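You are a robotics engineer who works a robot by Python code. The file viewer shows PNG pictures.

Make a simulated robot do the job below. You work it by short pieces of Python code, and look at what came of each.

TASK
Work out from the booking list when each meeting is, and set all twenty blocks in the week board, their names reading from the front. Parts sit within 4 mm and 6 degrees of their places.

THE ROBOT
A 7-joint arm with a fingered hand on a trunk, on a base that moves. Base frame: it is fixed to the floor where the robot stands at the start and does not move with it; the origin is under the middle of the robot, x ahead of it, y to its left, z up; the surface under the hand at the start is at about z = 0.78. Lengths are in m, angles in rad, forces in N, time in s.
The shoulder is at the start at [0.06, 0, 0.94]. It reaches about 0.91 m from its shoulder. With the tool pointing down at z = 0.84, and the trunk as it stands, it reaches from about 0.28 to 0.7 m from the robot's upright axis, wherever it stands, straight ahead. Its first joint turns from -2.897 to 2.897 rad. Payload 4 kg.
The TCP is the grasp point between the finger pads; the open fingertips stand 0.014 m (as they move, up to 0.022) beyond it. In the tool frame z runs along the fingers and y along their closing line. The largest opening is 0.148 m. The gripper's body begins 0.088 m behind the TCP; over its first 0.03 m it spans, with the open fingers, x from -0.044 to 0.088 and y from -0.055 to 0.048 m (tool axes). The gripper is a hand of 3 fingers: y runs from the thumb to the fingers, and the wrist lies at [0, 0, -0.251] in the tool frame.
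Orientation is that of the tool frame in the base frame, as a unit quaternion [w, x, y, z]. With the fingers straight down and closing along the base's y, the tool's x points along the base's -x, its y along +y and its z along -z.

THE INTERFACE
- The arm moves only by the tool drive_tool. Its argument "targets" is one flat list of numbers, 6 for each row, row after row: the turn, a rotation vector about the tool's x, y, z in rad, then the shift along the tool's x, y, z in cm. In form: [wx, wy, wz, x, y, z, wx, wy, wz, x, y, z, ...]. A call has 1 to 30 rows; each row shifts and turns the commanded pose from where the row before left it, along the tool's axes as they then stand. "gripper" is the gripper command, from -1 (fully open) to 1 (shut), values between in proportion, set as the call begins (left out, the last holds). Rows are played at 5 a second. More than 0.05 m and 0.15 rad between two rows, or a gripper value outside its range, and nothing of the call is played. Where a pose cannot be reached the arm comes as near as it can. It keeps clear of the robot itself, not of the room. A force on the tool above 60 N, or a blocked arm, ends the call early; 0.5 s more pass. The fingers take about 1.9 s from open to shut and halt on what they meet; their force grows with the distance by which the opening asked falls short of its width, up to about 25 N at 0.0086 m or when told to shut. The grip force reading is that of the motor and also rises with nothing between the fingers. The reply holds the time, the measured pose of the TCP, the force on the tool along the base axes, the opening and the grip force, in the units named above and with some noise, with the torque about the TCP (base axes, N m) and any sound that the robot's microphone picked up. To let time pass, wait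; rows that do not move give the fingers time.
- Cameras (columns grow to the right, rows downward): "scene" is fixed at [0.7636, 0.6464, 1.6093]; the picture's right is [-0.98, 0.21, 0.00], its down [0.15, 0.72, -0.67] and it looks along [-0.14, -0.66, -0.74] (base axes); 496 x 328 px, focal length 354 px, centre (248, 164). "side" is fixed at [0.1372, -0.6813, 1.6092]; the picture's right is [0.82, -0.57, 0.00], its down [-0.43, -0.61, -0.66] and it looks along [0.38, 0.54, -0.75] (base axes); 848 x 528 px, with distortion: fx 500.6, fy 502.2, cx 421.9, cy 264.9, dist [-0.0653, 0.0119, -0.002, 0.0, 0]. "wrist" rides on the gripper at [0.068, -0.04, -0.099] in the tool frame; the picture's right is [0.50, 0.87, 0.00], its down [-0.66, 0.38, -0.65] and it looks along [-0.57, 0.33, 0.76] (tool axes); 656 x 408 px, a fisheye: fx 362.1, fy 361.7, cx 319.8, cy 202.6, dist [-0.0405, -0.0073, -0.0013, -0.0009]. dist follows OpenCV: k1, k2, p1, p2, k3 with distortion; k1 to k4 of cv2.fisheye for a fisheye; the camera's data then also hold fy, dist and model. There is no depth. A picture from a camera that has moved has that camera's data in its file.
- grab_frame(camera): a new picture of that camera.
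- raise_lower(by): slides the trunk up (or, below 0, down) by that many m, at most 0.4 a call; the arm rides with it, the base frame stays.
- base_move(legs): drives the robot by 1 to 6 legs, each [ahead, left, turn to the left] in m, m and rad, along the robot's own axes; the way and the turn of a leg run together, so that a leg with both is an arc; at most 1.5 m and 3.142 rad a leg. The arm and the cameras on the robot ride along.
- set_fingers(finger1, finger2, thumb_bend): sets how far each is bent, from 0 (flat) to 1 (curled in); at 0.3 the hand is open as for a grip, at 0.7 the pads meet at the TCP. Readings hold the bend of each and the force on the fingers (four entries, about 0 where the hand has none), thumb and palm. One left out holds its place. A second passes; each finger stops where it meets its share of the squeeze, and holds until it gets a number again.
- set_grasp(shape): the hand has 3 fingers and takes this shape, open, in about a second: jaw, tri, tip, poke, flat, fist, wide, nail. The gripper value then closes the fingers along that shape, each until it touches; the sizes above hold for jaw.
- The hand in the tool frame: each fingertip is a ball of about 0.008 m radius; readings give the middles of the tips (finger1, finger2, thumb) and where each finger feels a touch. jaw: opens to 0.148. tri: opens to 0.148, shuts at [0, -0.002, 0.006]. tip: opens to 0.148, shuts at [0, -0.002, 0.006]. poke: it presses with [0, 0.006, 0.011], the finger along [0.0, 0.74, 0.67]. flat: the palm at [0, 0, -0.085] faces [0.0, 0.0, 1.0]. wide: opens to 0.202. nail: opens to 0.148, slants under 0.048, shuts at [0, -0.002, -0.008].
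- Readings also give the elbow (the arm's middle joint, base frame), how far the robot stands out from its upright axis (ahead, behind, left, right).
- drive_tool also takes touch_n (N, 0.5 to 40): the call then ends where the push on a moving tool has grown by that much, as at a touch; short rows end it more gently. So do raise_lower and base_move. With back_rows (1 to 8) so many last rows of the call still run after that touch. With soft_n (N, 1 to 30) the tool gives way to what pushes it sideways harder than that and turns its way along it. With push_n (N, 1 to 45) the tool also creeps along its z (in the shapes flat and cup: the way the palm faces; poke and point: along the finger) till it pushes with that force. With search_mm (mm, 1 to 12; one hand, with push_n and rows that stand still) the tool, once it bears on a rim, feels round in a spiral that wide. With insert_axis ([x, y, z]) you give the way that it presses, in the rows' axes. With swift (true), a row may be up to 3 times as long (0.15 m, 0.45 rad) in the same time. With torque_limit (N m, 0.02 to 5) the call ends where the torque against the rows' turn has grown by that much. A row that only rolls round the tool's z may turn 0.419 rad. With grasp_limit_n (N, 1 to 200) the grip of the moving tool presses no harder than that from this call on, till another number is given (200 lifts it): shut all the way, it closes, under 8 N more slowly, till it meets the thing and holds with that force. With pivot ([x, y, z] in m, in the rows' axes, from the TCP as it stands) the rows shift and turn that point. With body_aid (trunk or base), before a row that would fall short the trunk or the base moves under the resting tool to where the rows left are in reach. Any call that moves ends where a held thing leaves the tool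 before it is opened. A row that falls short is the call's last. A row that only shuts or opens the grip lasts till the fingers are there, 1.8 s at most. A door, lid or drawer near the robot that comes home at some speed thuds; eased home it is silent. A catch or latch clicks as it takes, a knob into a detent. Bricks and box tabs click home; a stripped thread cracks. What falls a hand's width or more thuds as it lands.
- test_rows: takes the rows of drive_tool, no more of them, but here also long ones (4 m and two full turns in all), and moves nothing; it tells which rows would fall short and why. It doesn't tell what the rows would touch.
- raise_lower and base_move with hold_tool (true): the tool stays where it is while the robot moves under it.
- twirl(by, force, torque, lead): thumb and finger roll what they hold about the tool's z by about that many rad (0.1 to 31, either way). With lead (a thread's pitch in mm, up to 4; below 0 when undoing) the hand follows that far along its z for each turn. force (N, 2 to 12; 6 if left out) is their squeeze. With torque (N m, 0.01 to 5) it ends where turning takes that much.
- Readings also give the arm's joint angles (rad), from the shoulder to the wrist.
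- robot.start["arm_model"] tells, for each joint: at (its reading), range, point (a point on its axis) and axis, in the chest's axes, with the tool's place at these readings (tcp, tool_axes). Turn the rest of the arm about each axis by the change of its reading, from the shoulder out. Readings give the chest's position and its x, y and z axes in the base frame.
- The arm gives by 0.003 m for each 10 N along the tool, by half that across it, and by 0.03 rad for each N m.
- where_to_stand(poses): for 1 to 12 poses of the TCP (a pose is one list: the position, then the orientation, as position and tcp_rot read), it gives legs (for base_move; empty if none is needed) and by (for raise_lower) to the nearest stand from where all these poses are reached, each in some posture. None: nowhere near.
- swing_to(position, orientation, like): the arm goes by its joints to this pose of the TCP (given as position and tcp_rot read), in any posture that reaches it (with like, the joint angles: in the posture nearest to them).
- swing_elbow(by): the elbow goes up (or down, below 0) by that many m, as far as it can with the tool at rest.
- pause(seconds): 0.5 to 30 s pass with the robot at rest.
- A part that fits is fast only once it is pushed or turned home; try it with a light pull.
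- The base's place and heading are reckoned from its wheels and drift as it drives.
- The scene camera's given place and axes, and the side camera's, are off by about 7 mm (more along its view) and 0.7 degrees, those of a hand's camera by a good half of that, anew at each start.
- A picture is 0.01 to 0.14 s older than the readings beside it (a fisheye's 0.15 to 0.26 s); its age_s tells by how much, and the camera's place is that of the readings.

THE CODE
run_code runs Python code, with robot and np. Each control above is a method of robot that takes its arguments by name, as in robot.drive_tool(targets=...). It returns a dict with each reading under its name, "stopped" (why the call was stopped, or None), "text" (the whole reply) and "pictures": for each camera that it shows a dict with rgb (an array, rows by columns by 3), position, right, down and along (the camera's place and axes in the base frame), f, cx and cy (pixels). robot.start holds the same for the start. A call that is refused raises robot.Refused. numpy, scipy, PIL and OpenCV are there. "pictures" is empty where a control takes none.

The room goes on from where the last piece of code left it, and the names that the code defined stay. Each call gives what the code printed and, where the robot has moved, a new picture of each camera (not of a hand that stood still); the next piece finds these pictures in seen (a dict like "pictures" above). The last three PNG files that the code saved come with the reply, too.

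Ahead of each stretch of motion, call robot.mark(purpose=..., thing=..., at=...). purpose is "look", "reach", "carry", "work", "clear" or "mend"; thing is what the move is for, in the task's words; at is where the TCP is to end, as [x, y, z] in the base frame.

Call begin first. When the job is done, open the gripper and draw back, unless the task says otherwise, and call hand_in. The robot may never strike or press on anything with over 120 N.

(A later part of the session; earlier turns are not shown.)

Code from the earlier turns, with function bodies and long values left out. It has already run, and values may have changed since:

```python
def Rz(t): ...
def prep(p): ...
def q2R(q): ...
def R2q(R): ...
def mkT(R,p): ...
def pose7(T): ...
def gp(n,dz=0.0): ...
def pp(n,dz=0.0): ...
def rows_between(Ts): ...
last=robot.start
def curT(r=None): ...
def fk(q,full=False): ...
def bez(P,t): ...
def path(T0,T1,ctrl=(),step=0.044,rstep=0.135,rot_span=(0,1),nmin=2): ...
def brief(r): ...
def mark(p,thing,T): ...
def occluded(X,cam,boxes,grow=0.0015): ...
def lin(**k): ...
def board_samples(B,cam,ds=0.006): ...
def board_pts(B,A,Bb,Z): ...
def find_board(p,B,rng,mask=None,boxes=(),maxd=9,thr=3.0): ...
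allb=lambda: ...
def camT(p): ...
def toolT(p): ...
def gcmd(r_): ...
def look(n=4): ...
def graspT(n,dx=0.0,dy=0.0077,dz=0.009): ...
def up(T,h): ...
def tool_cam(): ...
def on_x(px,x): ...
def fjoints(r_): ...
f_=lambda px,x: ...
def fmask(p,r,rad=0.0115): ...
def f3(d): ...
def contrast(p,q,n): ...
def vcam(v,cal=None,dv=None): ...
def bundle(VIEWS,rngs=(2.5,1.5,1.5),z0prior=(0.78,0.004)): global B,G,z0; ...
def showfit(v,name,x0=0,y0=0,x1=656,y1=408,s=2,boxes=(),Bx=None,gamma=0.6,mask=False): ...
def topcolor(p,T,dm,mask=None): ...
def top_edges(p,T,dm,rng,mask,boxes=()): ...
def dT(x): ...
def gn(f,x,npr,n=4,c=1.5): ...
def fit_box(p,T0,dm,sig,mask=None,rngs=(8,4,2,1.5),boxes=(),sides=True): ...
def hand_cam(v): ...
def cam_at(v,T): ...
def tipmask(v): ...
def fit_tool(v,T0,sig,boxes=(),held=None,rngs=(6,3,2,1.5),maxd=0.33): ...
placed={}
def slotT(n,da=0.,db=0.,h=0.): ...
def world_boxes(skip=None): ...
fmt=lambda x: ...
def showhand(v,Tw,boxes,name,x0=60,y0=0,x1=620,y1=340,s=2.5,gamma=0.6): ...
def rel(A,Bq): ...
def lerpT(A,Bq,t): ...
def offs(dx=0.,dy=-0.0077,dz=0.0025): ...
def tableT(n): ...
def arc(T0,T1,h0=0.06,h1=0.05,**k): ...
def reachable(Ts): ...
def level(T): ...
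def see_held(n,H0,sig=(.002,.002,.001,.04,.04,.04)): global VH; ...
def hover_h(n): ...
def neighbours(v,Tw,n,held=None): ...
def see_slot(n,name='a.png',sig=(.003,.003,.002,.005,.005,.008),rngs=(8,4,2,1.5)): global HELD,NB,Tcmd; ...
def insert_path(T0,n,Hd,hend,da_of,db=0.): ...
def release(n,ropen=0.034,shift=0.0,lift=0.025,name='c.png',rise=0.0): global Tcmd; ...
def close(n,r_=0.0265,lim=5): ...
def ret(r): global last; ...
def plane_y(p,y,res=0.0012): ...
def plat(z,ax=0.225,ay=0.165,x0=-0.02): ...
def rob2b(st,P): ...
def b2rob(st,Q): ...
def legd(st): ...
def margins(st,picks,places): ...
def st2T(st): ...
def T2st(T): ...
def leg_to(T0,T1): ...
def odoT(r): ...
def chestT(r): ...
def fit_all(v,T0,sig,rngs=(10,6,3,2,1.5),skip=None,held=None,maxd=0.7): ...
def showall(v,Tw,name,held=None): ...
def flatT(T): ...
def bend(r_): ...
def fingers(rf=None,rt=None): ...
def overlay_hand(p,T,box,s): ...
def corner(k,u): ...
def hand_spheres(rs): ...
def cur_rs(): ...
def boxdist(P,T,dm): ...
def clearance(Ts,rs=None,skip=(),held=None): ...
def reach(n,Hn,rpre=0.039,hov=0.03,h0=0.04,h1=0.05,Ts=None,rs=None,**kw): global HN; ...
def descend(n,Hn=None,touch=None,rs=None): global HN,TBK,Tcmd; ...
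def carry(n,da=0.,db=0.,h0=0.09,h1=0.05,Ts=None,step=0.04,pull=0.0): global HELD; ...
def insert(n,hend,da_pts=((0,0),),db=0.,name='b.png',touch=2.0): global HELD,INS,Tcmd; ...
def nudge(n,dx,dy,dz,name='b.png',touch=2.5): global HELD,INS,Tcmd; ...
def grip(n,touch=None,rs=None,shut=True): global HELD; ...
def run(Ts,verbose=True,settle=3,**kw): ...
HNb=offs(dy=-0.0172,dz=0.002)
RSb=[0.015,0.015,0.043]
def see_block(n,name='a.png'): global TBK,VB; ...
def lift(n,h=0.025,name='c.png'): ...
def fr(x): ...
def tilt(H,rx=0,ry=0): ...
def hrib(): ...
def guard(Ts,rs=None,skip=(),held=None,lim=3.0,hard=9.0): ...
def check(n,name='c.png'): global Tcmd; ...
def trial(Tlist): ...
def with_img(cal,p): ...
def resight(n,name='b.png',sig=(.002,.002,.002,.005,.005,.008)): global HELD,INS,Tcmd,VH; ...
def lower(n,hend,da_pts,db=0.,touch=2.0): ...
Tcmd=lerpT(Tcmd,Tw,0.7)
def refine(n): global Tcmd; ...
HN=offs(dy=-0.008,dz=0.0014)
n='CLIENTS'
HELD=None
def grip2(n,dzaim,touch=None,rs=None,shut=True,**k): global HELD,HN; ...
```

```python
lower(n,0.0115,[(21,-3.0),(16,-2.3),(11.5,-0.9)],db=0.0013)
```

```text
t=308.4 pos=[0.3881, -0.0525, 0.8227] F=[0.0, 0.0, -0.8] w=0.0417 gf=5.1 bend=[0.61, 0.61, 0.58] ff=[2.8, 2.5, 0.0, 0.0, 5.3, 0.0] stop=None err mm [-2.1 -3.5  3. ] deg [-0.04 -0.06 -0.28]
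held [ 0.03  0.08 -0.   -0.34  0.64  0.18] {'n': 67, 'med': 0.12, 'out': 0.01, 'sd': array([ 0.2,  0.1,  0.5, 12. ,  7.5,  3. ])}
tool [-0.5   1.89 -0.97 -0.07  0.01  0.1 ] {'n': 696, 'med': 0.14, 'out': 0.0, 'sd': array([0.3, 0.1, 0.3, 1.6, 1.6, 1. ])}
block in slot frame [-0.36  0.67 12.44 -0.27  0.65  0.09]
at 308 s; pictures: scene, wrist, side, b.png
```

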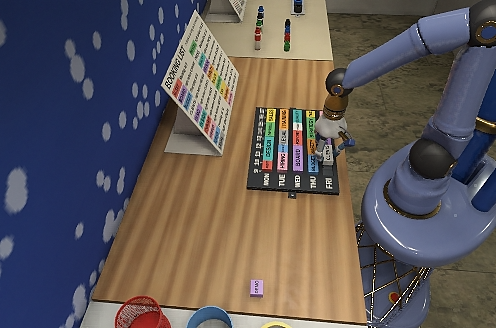

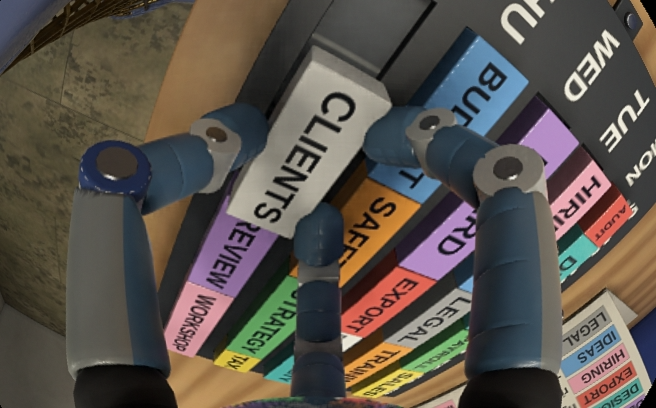

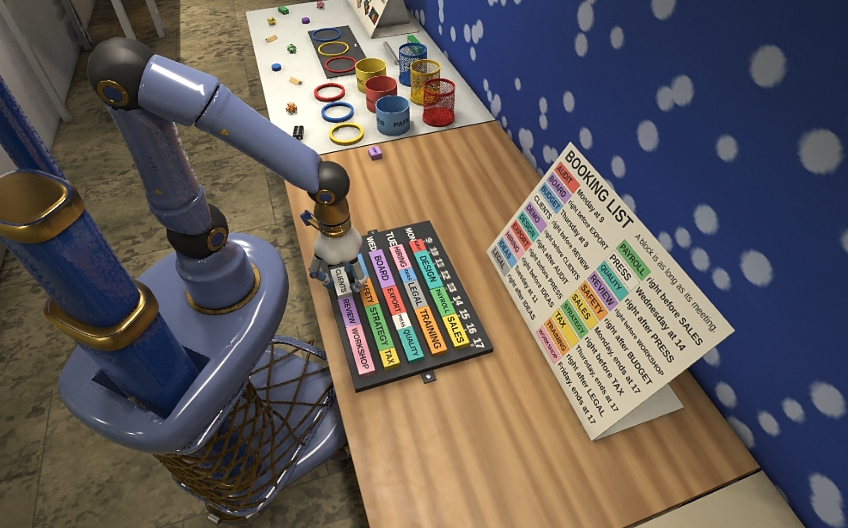

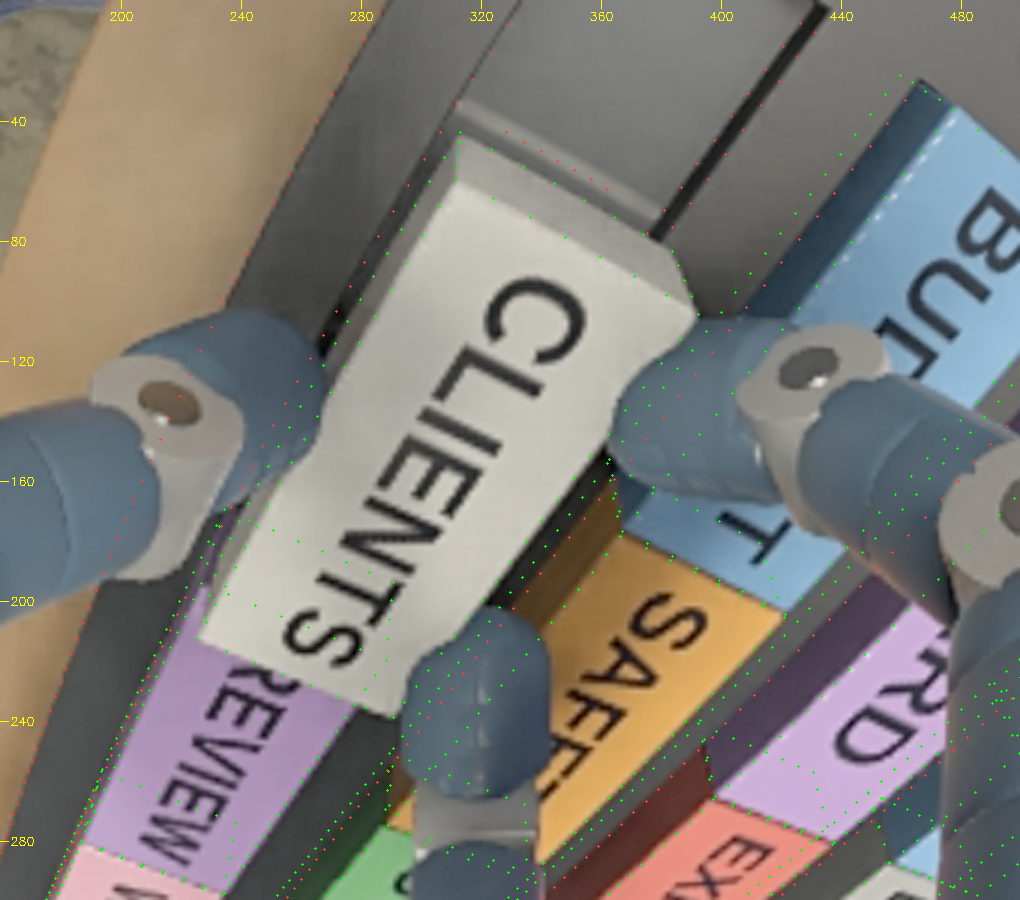

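```python
print(hrib())
insert(n,hrib()+0.0008,[(10,-0.1),(6,0.3),(2.5,1.0)],db=-0.0002)
```

```text
0.0008
t=310.4 pos=[0.3883, -0.053, 0.8104] F=[-0.1, 0.1, -0.7] w=0.0417 gf=5.2 bend=[0.61, 0.61, 0.58] ff=[3.2, 2.6, 0.1, 0.0, 5.4, 0.0] stop=None err mm [-2.7 -1.8  0.5] deg [ 0.1   0.09 -0.03]
touch [[0.0233, 0.0086, 0.005], [-0.0221, 0.0072, 0.0053], [0.0, -0.0222, 0.0047]]
held [-0.01 -0.03 -0.    0.04  0.25 -0.01] {'n': 67, 'med': 0.12, 'out': 0.0, 'sd': array([ 0.2,  0.1,  0.5, 14. ,  8.2,  3. ])}
tool [ 0.03 -0.13  0.4   0.16  0.01 -0.15] {'n': 49, 'med': 0.1, 'out': 0.0, 'sd': array([1.9, 0.1, 0.5, 2.4, 3.5, 1.7])}
block in slot frame [ 0.98  0.03  1.22 -0.11  0.26  0.14]
at 310 s; pictures: scene, wrist, side, b.png
```

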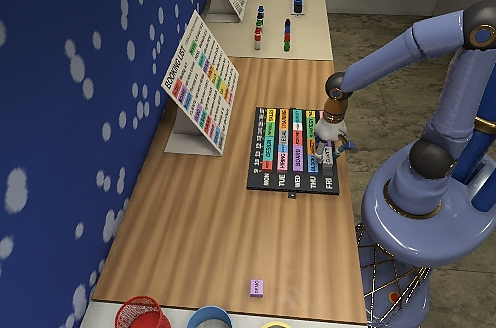

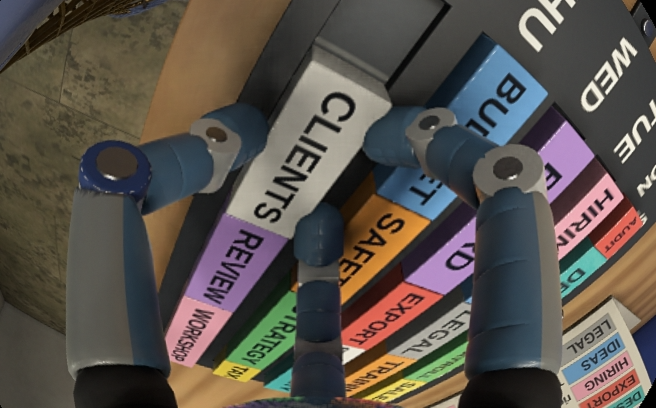

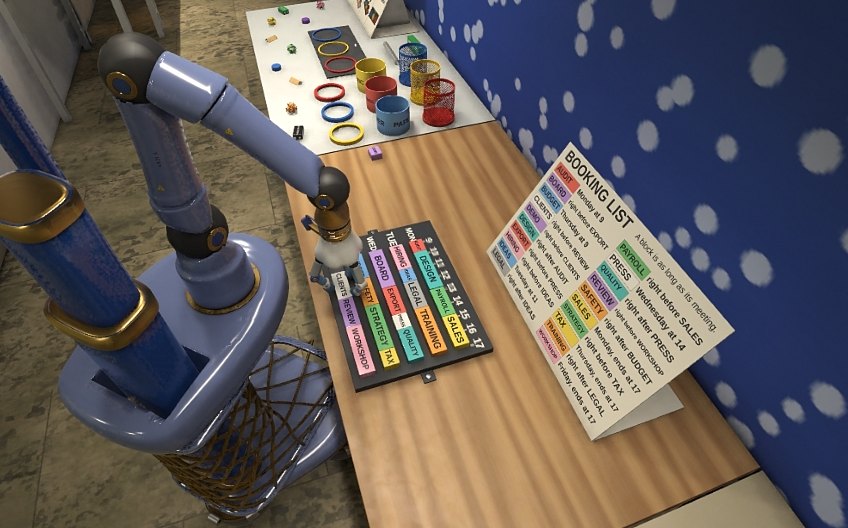

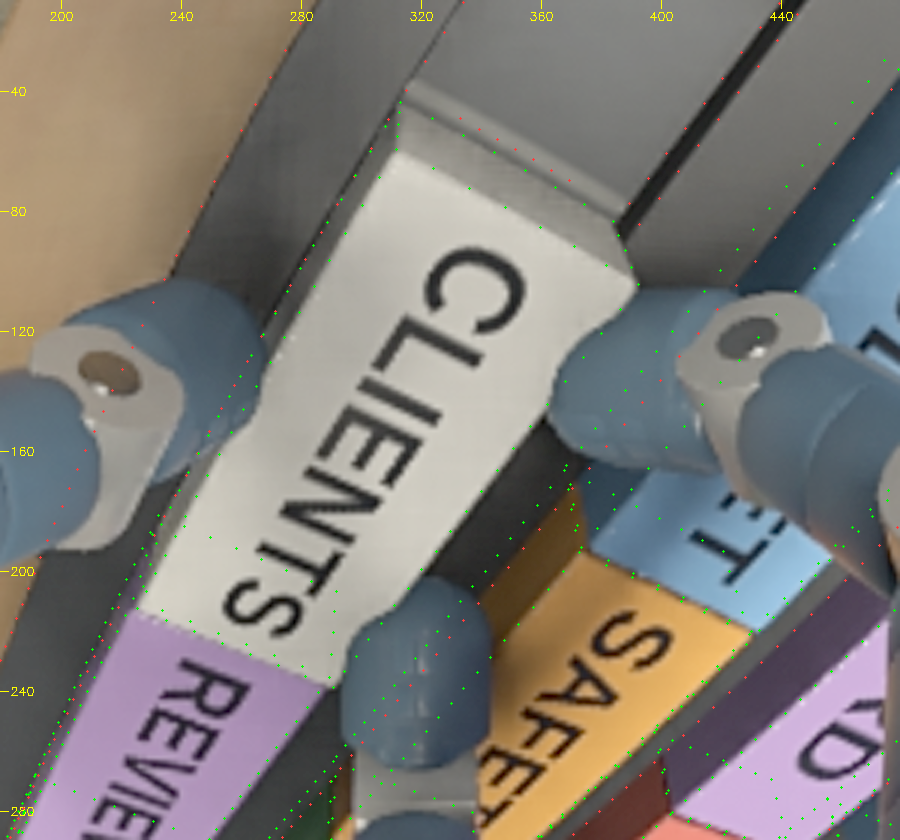

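```python
TXY=Tcmd[:2,3].copy()
release(n,0.032,shift=0.0005,rise=0.001)
assert abs(rel(slotT(n),placed[n])[0])<2.8
n='DEMO'; HELD=None
mark('reach',n+' block',tableT(n)@np.linalg.inv(HNb))
fingers(0.015,0.043)
reach(n,HNb,rpre=None,rs=RSb,h0=0.03,h1=0.035)
print(last['joint angles'],last['fingertips'])
```

```text
t=312.1 pos=[0.386, -0.0523, 0.837] F=[-1.0, 0.2, 0.7] w=0.0484 gf=0.0 bend=[0.58, 0.57, 0.57] ff=[0.0, 0.0, 0.0, 0.1, 0.1, 0.1] stop=None err mm [-4.4 -1.4  1.5] deg [ 0.05 -0.06 -0.18]
tool [-0.26 -0.04 -0.92  0.02  0.01  0.02] {'n': 57, 'med': 0.09, 'out': 0.0, 'sd': array([0.6, 0.1, 0.7, 2.8, 4.8, 1.5])}
PLACED CLIENTS [ 1.41  0.22  0.71 -0.25  0.34  0.15] {'n': 81, 'med': 0.07, 'out': 0.0, 'sd': array([ 0.2,  0.1,  0.6, 18.4,  9.8,  3.4])}
  if flat [ 1.63  0.36  0.11  0.01 -0.01  0.11] 0.12 0.0
  neighbour REVIEW [-0.4  -0.4   0.21  0.01 -0.04  0.02] was [-0.4  -0.71] n 66 sd [1.  0.1]
t=313.4 pos=[0.386, -0.0523, 0.837] F=[-0.4, 0.3, 0.8] w=0.0444 gf=0.0 bend=[0.6, 0.59, 0.52] ff=[0.0, 0.0, 0.1, 0.0, 0.0, 0.1] stop=None [0.1268, 0.0943, 0.542] [0.1283, 0.0962, 0.9362] [0.261, 0.335, 0.322, 0.325] [0.129, -0.176, -1.052, 2.381, -0.199, 0.859, -0.206]
tips [[0.0226, 0.0127, 0.0071], [-0.0225, 0.0127, 0.0077], [0.0007, -0.0424, 0.0055]] touch None
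at grasp [-0.3639 -0.0059  0.8005] {'DEMO': 0.9, 'bluecup': 18.0, 'wall': 326.1}
clearance {'CLIENTS': 18.3, 'DEMO': 18.8, 'bluecup': 21.8, 'BUDGET': 21.8, 'SAFETY': 22.0, 'REVIEW': 28.4, 'board': 29.7, 'wall': 326.1}
t=316.9 pos=[0.7016, 0.3087, 0.8314] F=[-0.4, 0.0, -0.8] w=0.0367 gf=0.1 bend=[0.66, 0.66, 0.52] ff=[0.0, 0.0, 0.1, 0.1, 0.1, 0.0] stop=None err mm [-2.5 -2.6  0.9] deg [-0.11 -0.23  0.04]
seen DEMO [ 1.46  0.77  0.18 -0.01 -0.01  0.78] {'n': 66, 'med': 0.1, 'out': 0.0, 'sd': array([0.2, 0.1, 0.5, 4.9, 4.5, 7.3])}
[-0.115, 0.737, -0.541, 1.299, 0.379, 1.203, 0.347] [[0.014, 0.0073, 0.0061], [-0.0142, 0.0077, 0.0062], [0.0007, -0.0424, 0.0055]]
at 317 s; pictures: scene, wrist, side, c.png, a.png
```

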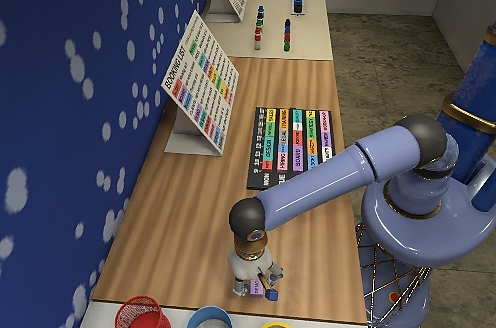

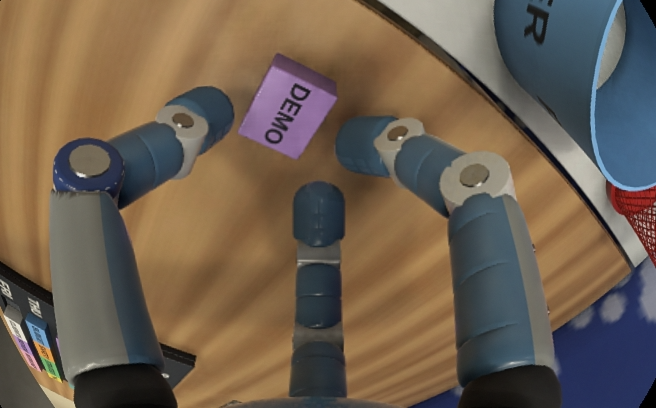

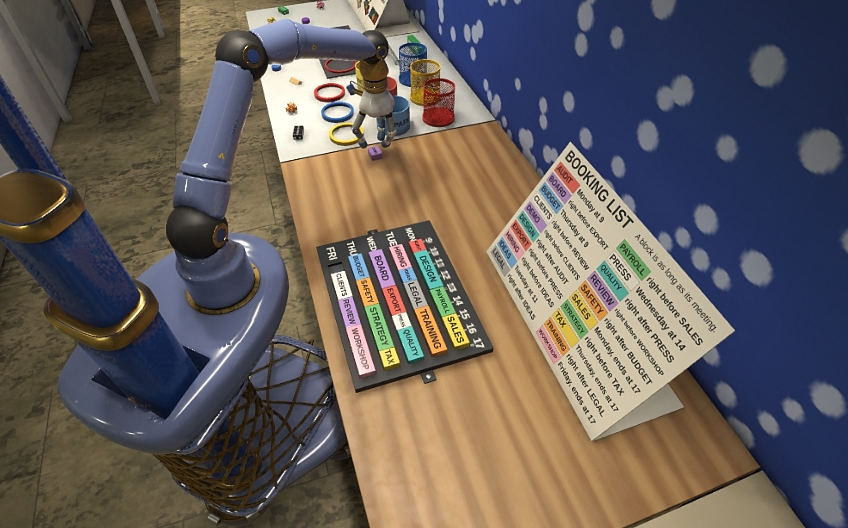

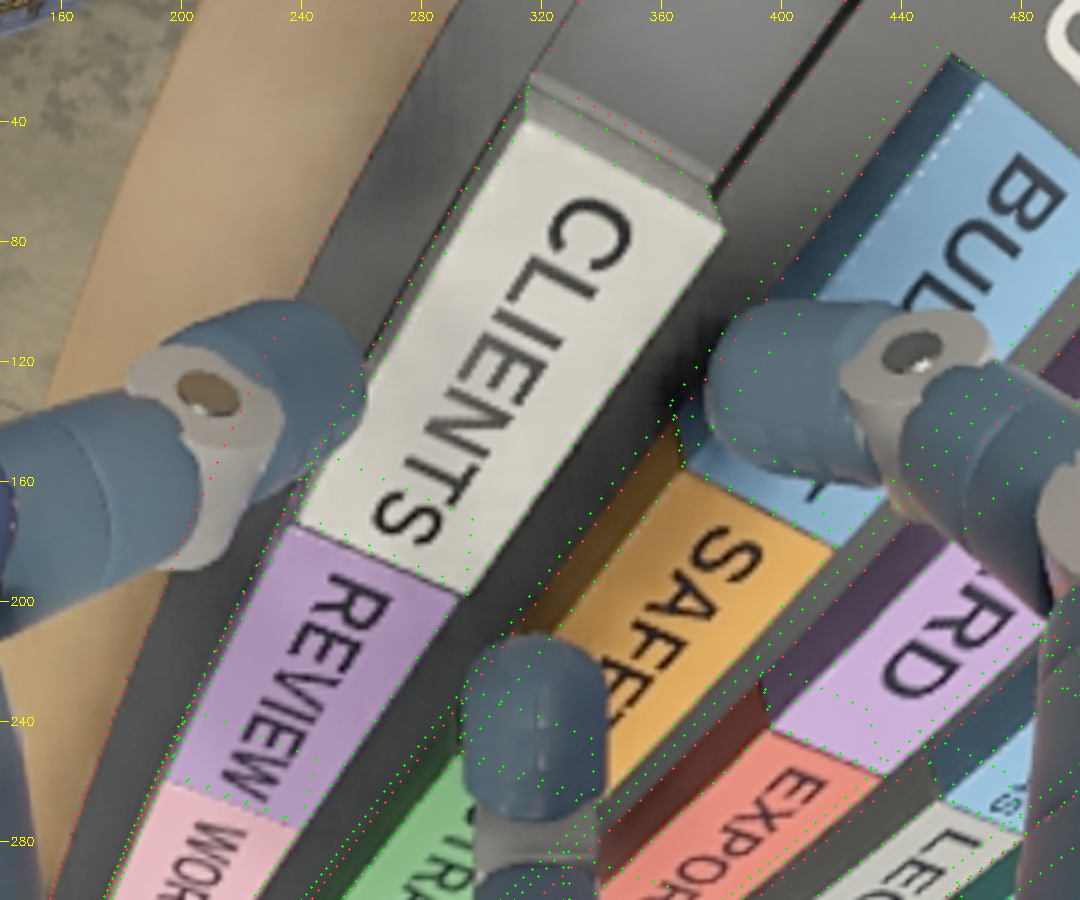

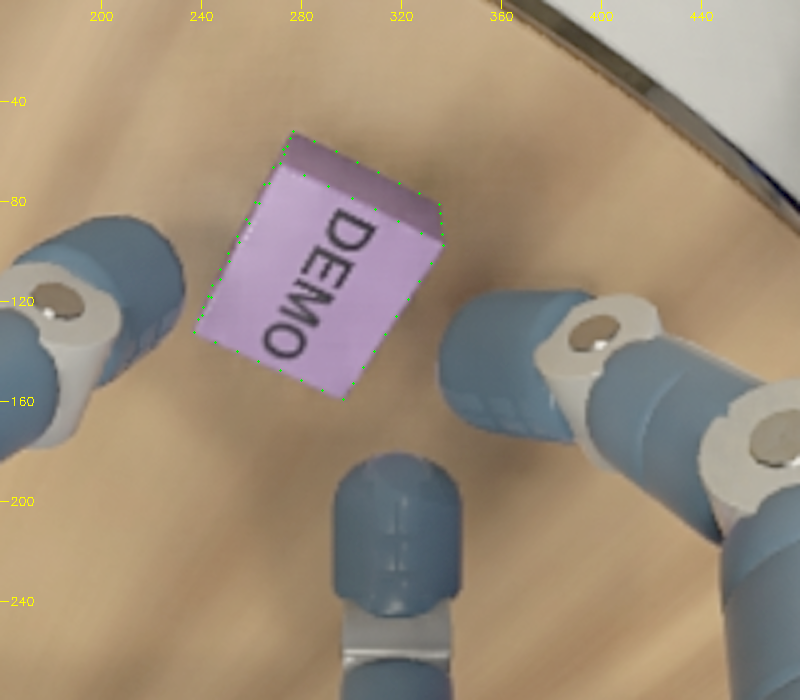

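```python
placed['REVIEW']=slotT('REVIEW',0.0006,0.0004)
grip2(n,0.0028,touch=2.5,rs=RSb,shut=False,dx=-0.0008,dy=-0.0169)
print(last['fingertips'],last.get('touch'))
```

```text
clearance {'bluecup': 17.4, 'wall': 326.4}
t=319.4 pos=[0.7023, 0.3103, 0.7996] F=[-0.2, 0.1, 0.1] w=0.0367 gf=0.0 bend=[0.66, 0.66, 0.52] ff=[0.0, 0.1, 0.1, 0.1, 0.1, 0.1] stop=None err mm [-1.8 -2.1 -1.7] deg [-0.11 -0.23 -0.33]
before closing [ 1.1   0.12  0.78 -0.09 -0.11  0.11] {'n': 65, 'med': 0.12, 'out': 0.02, 'sd': array([0.2, 0.1, 0.4, 5.6, 4.8, 6.3])}
block top at tool z 0.002
[[0.014, 0.0073, 0.0061], [-0.0142, 0.0077, 0.0062], [0.0007, -0.0424, 0.0055]] None
at 319 s; pictures: scene, wrist, side
```

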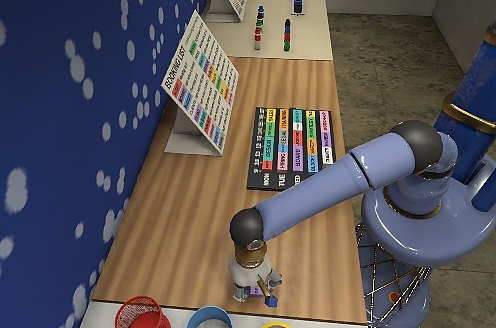

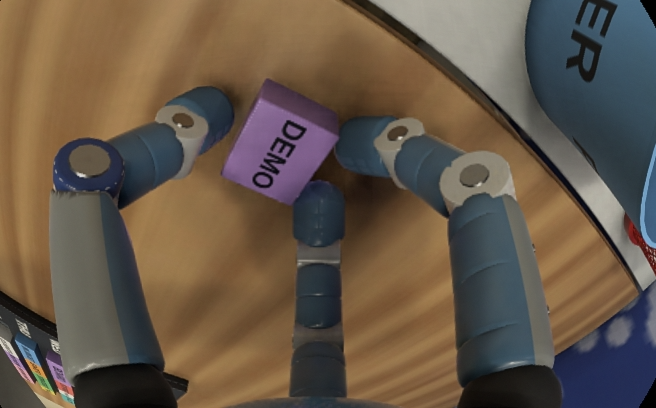

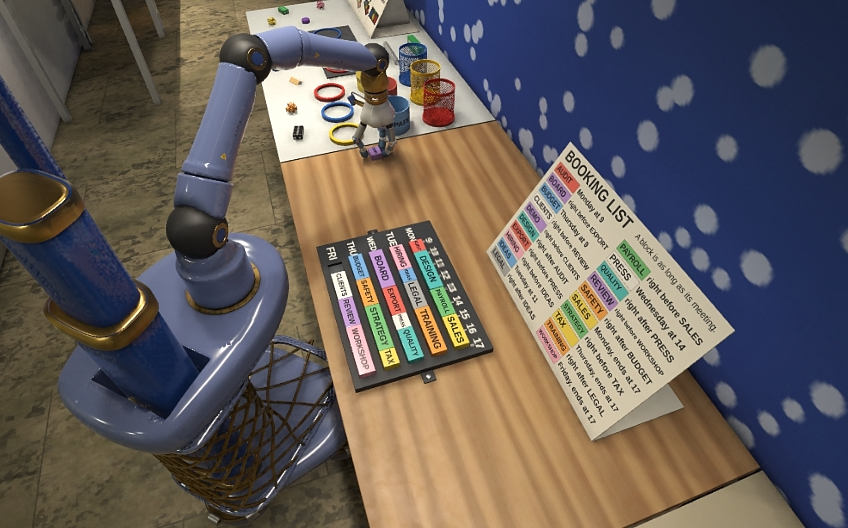

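```python
r=fingers(0.013,0.032); print(r['finger forces'])
assert min(r['finger forces'][0],r['finger forces'][1])>1.0
HELD=see_held(n,offs(dx=-0.0019,dy=-0.0145,dz=0.002))
carry(n,da=-0.0008,pull=0.0,h0=0.075,h1=0.045)
refine(n)
```

```text
t=320.6 pos=[0.7023, 0.3103, 0.7996] F=[0.9, -0.3, 0.2] w=0.0290 gf=4.2 bend=[0.67, 0.66, 0.56] ff=[2.2, 2.2, 0.0, 0.0, 4.4, 0.1] stop=None [0.1268, 0.0943, 0.542] [0.1285, 0.0963, 0.9363] [0.659, 0.335, 0.322, 0.323] [-0.11, 0.771, -0.522, 1.335, 0.391, 1.133, 0.33]
tips [[0.0119, 0.0077, 0.0054], [-0.0129, 0.0086, 0.0058], [-0.0005, -0.0337, 0.0059]] touch [[0.0122, 0.0018, 0.0061], [-0.0129, 0.0005, 0.0056], [0.0, -0.0281, 0.0059]]
[2.2, 2.2, 0.0, 0.0, 4.4, 0.1]
held [ 0.18  1.03  0.15 -0.56 -0.1   0.51] {'n': 44, 'med': 0.06, 'out': 0.0, 'sd': array([ 0.3,  0.1,  0.5, 19.2,  8.7, 11.1])} z 0.0018
held [-0.01 -0.    0.02 -0.14  0.01 -0.04] {'n': 44, 'med': 0.07, 'out': 0.0, 'sd': array([ 0.3,  0.2,  0.5, 19.1,  8.7, 11.1])} z 0.0018
clearance {'CLIENTS': 7.2, 'BUDGET': 13.9, 'board': 17.9, 'bluecup': 18.7, 'wall': 326.9}
t=324.1 pos=[0.4094, -0.0006, 0.8302] F=[0.2, -0.9, 0.5] w=0.0286 gf=4.9 bend=[0.67, 0.67, 0.56] ff=[2.3, 2.4, 0.0, 0.1, 4.7, 0.0] stop=None err mm [-2.6 -2.8 -2.5] deg [-0.02 -0.16 -0.14]
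tips [[0.0121, 0.0071, 0.0056], [-0.0118, 0.0071, 0.0068], [-0.0004, -0.0348, 0.0063]] touch [[0.0117, 0.0008, 0.0058], [-0.0124, 0.001, 0.006], [-0.0004, -0.0288, 0.0059]] [0.033, -0.185, -0.948, 2.428, -0.202, 0.831, -0.002] [0.1283, 0.0962, 0.9368]
held [ 0.24 -0.91  0.09  0.35  0.12 -0.04] {'n': 48, 'med': 0.13, 'out': 0.04, 'sd': array([ 0.3,  0.1,  0.5, 17.4,  9. , 10.8])} z 0.0017
tool [-1.8   0.78  2.26  0.01 -0.01 -0.11] {'n': 62, 'med': 0.08, 'out': 0.0, 'sd': array([0.4, 0.2, 1. , 4.5, 7.6, 1.5])}
block in slot frame [ 1.27 -0.12 22.84 -0.36  0.02  0.54]
  neighbour CLIENTS [ 1.63  0.32  0.26  0.03 -0.02  0.06] was [1.63 0.36] n 48 sd [1.  0.1]
[-0.15  0.06  0.44 -0.    0.26 -0.03] {'n': 620, 'med': 0.13, 'out': 0.0, 'sd': array([0.2, 0.1, 0.3, 1.7, 2. , 1.2])}
[ 1.42 -0.06 22.39 -0.36  0.28  0.57]
at 324 s; pictures: scene, wrist, side, a.png
```

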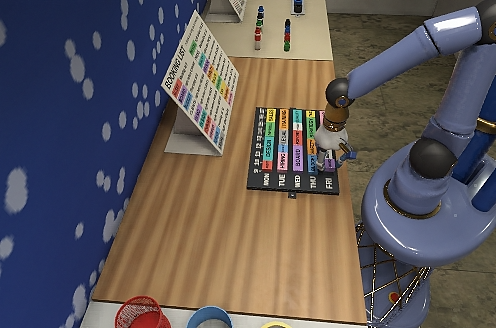

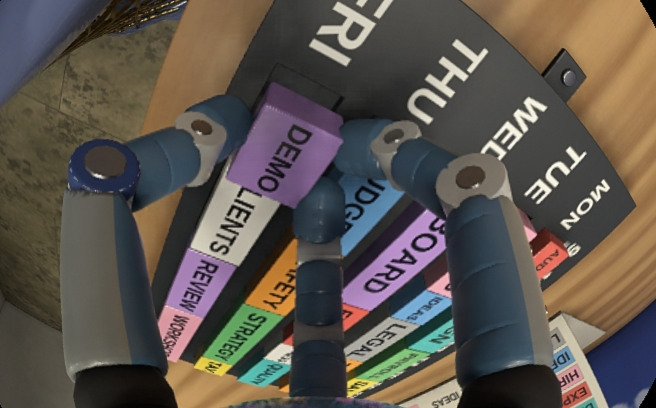

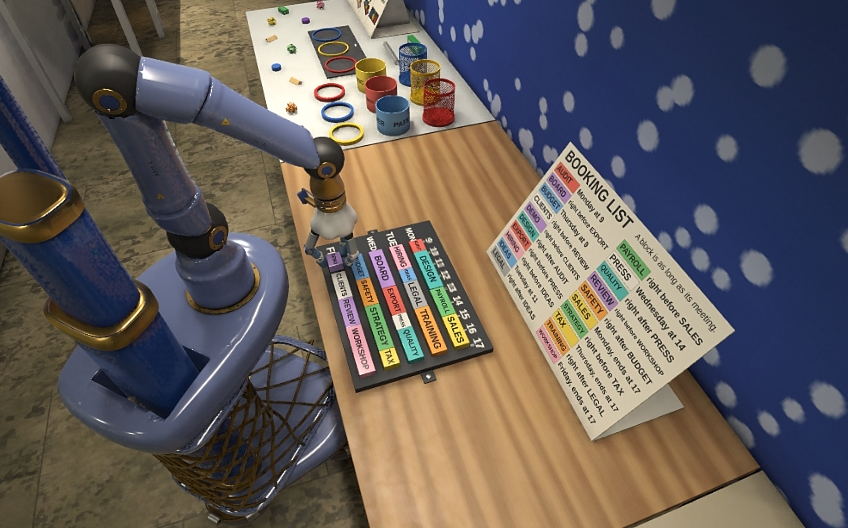

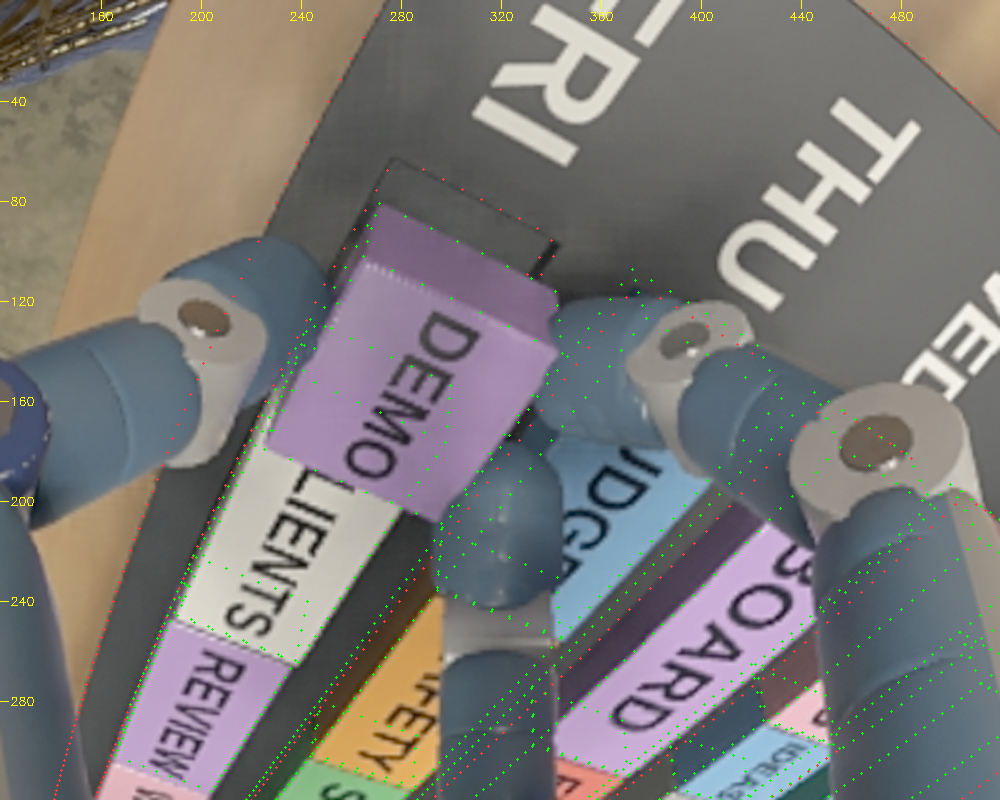

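```python
lower(n,0.0115,[(21,0.6),(11.5,0.7)],db=0.0004)
```

```text
t=325.7 pos=[0.4097, -0.0007, 0.8201] F=[0.0, -0.1, -0.4] w=0.0286 gf=4.8 bend=[0.67, 0.67, 0.56] ff=[2.3, 2.4, 0.1, 0.0, 4.7, 0.0] stop=None err mm [-2.4 -1.5  0.9] deg [-0.52 -0.15 -0.12]
held [-0.02 -0.03  0.04  0.24 -0.05 -0.15] {'n': 33, 'med': 0.15, 'out': 0.06, 'sd': array([ 0.4,  0.2,  0.6, 15.5, 11. , 10.2])}
tool [-0.26  0.3  -0.72 -0.15 -0.13 -0.08] {'n': 567, 'med': 0.12, 'out': 0.0, 'sd': array([0.2, 0.1, 0.3, 1.8, 2. , 1.2])}
block in slot frame [ 0.96 -0.13 12.23  0.38 -0.18 -0.07]
at 326 s; pictures: scene, wrist, side, b.png
```

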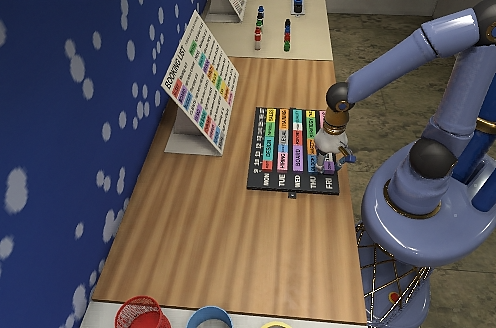

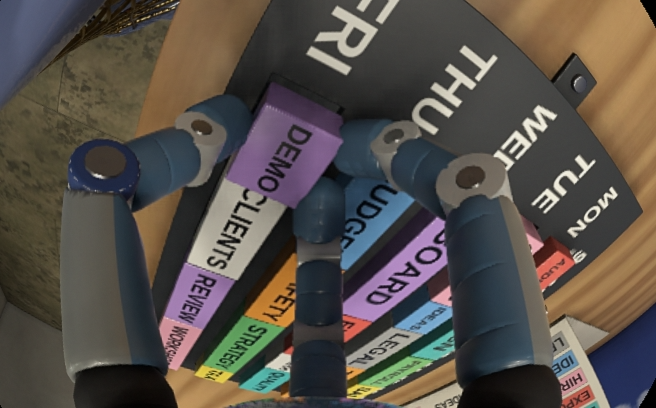

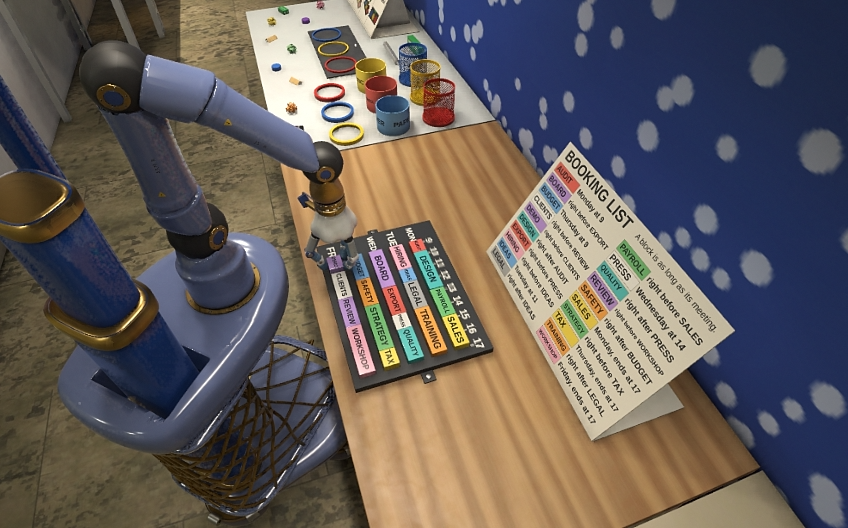

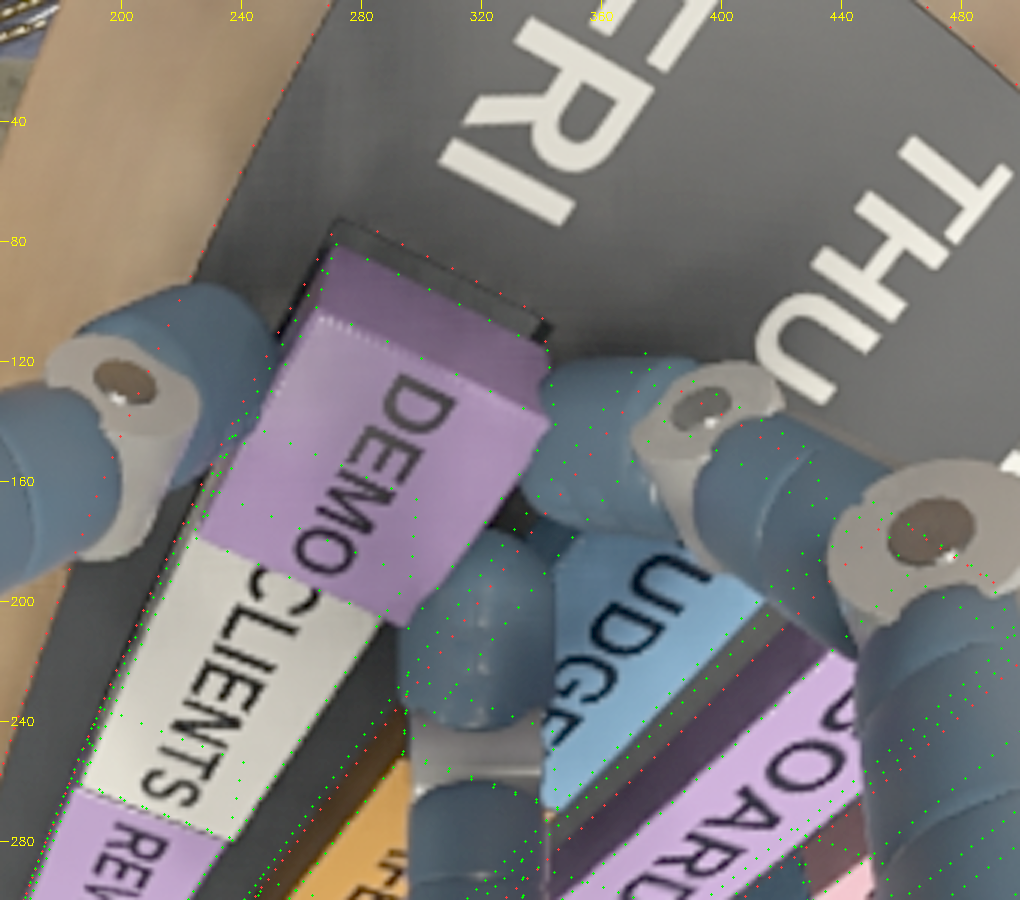

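```python
print(hrib())
insert(n,hrib()+0.0005,[(10,0.8),(5,0.8)],db=0.0002)
```

```text
0.002513035528535697
t=327.5 pos=[0.4089, -0.0002, 0.8144] F=[0.0, -0.3, 0.8] w=0.0286 gf=4.5 bend=[0.67, 0.67, 0.56] ff=[2.4, 2.6, 0.1, 0.0, 4.8, 0.0] stop=stopped in row 6: the force on the tool changed by as much as was asked; the commanded pose now lies on the row's line, as far along as the tool got err mm [-3.4 -0.8  3.8] deg [-0.08  0.05 -0.34]
touch [[0.0125, 0.0015, 0.006], [-0.0125, 0.0009, 0.0054], [-0.0001, -0.0288, 0.0061]]
held [-0.07 -0.12  0.15  0.19 -0.27  0.09] {'n': 31, 'med': 0.13, 'out': 0.0, 'sd': array([ 0.5,  0.2,  0.7, 21.5, 13.2, 11.3])}
tool [ 0.82 -0.72 -0.46  0.02  0.02  0.11] {'n': 56, 'med': 0.09, 'out': 0.0, 'sd': array([0.2, 0.2, 1.1, 4.6, 4.9, 1.5])}
block in slot frame [-0.12 -1.03  6.35  0.16 -0.25 -0.02]
at 328 s; pictures: scene, wrist, side, b.png
```

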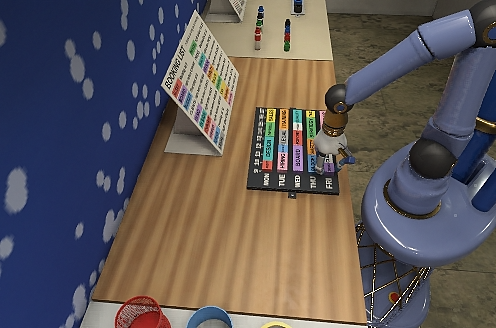

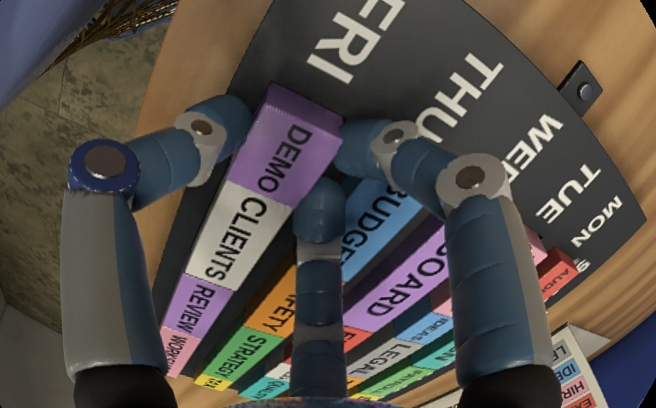

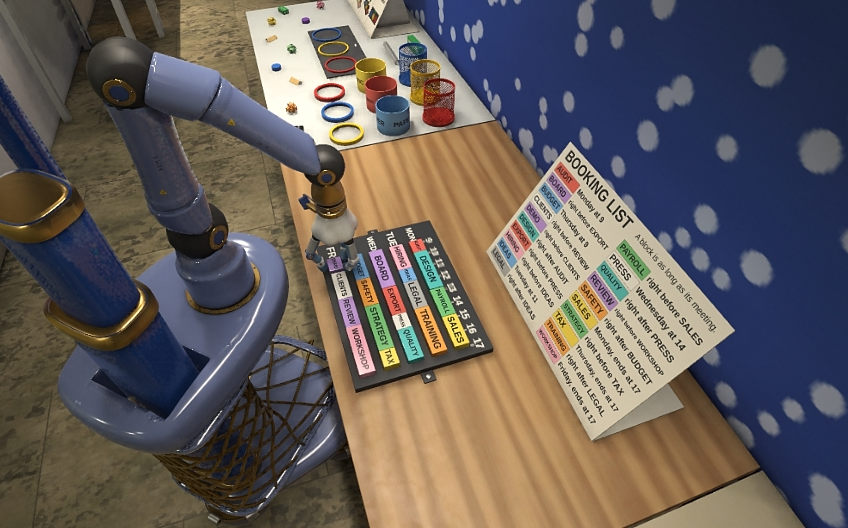

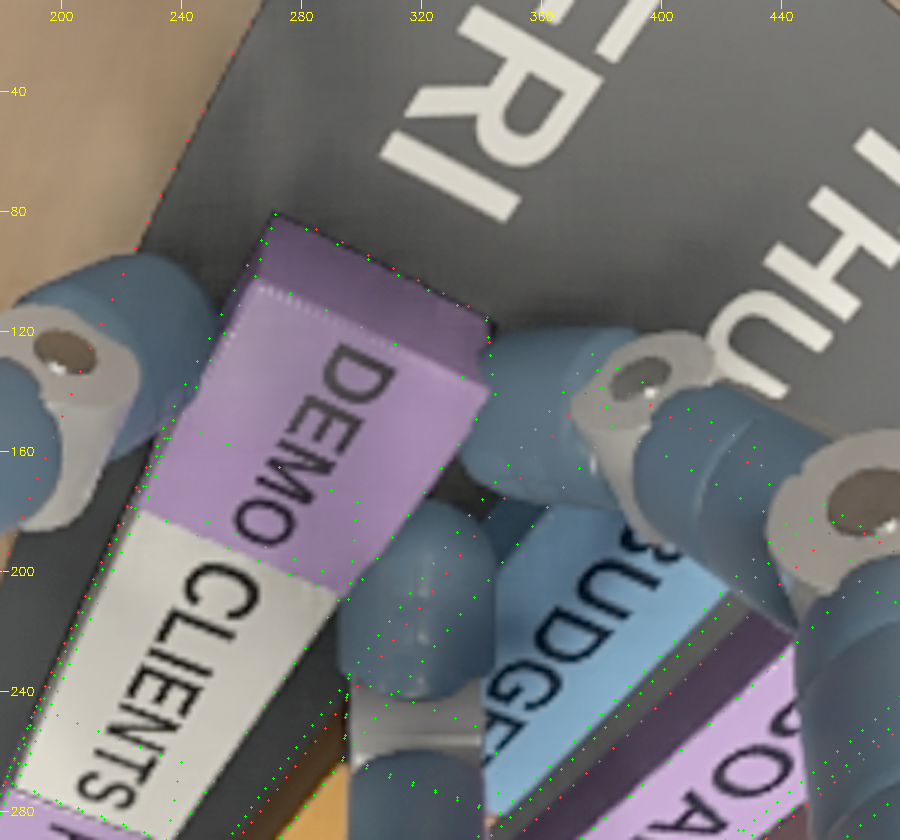

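```python
nudge(n,0.5,0.7,-3.3)
```

```text
t=329.1 pos=[0.4104, -0.0012, 0.8117] F=[-0.2, 0.0, -0.7] w=0.0286 gf=4.6 bend=[0.67, 0.67, 0.56] ff=[2.7, 2.4, 0.0, 0.1, 4.9, 0.1] stop=None err mm [-2.  -2.1  1.2] deg [-0.13 -0.13 -0.23]
touch [[0.0125, 0.0022, 0.0065], [-0.0122, 0.0009, 0.0062], [-0.0004, -0.0289, 0.0055]]
held [ 0.13 -0.14  0.33 -1.03 -0.27  0.07] {'n': 32, 'med': 0.14, 'out': 0.0, 'sd': array([ 0.5,  0.2,  0.8, 22.7, 13.6, 11.6])}
tool [ 0.21  0.28 -0.04  0.02  0.01  0.01] {'n': 55, 'med': 0.09, 'out': 0.0, 'sd': array([0.2, 0.2, 1.1, 4.6, 4.9, 1.6])}
block in slot frame [ 0.31 -0.19  3.43 -0.89 -0.52  0.04]
at 329 s; pictures: scene, wrist, side, b.png
```

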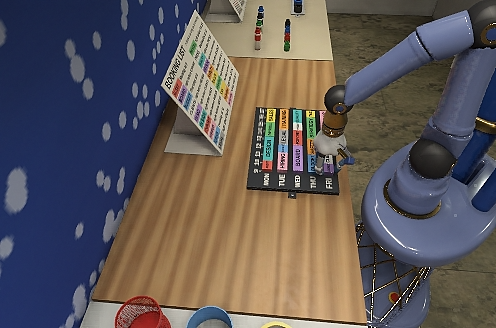

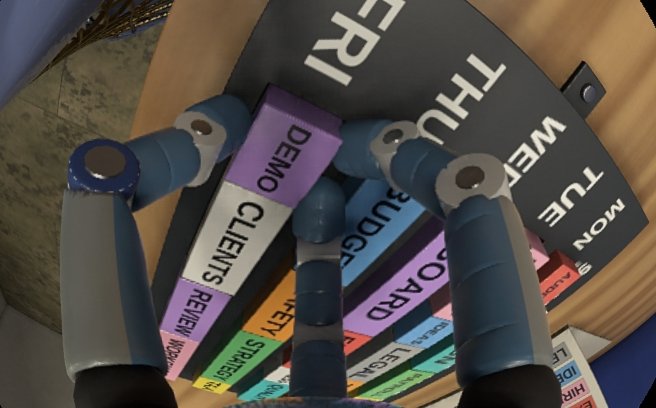

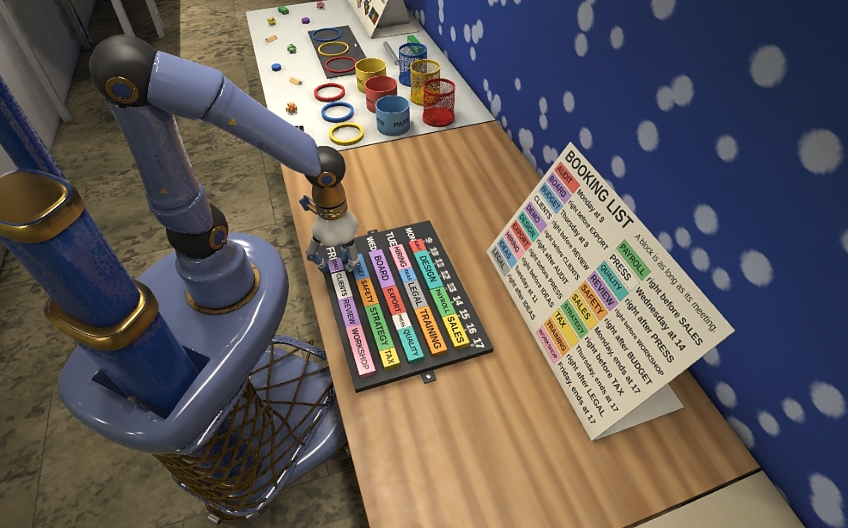

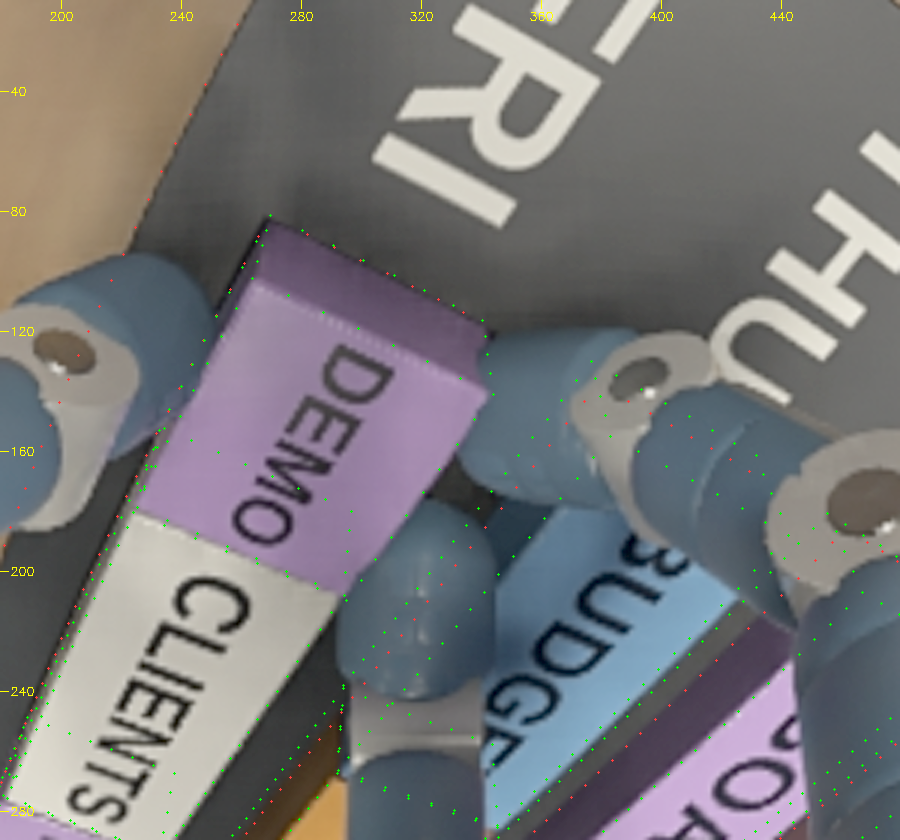

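```python
mark('clear',n+' block',up(Tcmd,0.025))
fingers(0.0175,0.043)
TXY=Tcmd[:2,3].copy(); lift(n)
```

```text
t=330.4 pos=[0.4099, -0.001, 0.812] F=[-2.1, 1.4, 1.6] w=0.0405 gf=1.2 bend=[0.65, 0.65, 0.51] ff=[1.0, 2.0, 0.0, 0.0, 0.1, 0.1] stop=None [0.1268, 0.0943, 0.542] [0.1281, 0.0963, 0.9368] [0.261, 0.334, 0.322, 0.323] [0.016, -0.112, -0.993, 2.459, -0.136, 0.745, -0.065]
tips [[0.0153, 0.0098, 0.0057], [-0.0148, 0.0076, 0.0057], [0.0002, -0.0439, 0.0057]] touch [[0.0161, 0.0176, 0.0047], [-0.02, 0.0174, 0.0047], None]
t=331.6 pos=[0.4091, -0.0024, 0.8264] F=[-0.5, -0.1, 1.1] w=0.0400 gf=0.1 bend=[0.64, 0.64, 0.51] ff=[0.0, 0.0, 0.0, 0.1, 0.1, 0.0] stop=stopped in row 4: the held thing left the tool; the commanded pose is now the measured one err mm [-3.6 -3.4 -9.1] deg [-0.15 -0.15 -0.23]
tool [-0.64  0.72  0.67  0.06 -0.01 -0.25] {'n': 57, 'med': 0.07, 'out': 0.0, 'sd': array([0.3, 0.2, 1. , 4.3, 4.9, 1.6])}
PLACED DEMO [ 0.95 -0.48  0.04 -0.7   0.49 -0.81] {'n': 51, 'med': 0.12, 'out': 0.08, 'sd': array([ 0.5,  0.2,  0.9, 21.7, 15.3,  8.7])}
  if flat [ 0.94 -0.5  -0.04 -0.01  0.01 -0.84] 0.14 0.0
  neighbour CLIENTS [ 1.63  0.1   0.15  0.01 -0.01  0.  ] was [1.63 0.36] n 64 sd [1.  0.1]
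at 332 s; pictures: scene, wrist, side, c.png
```

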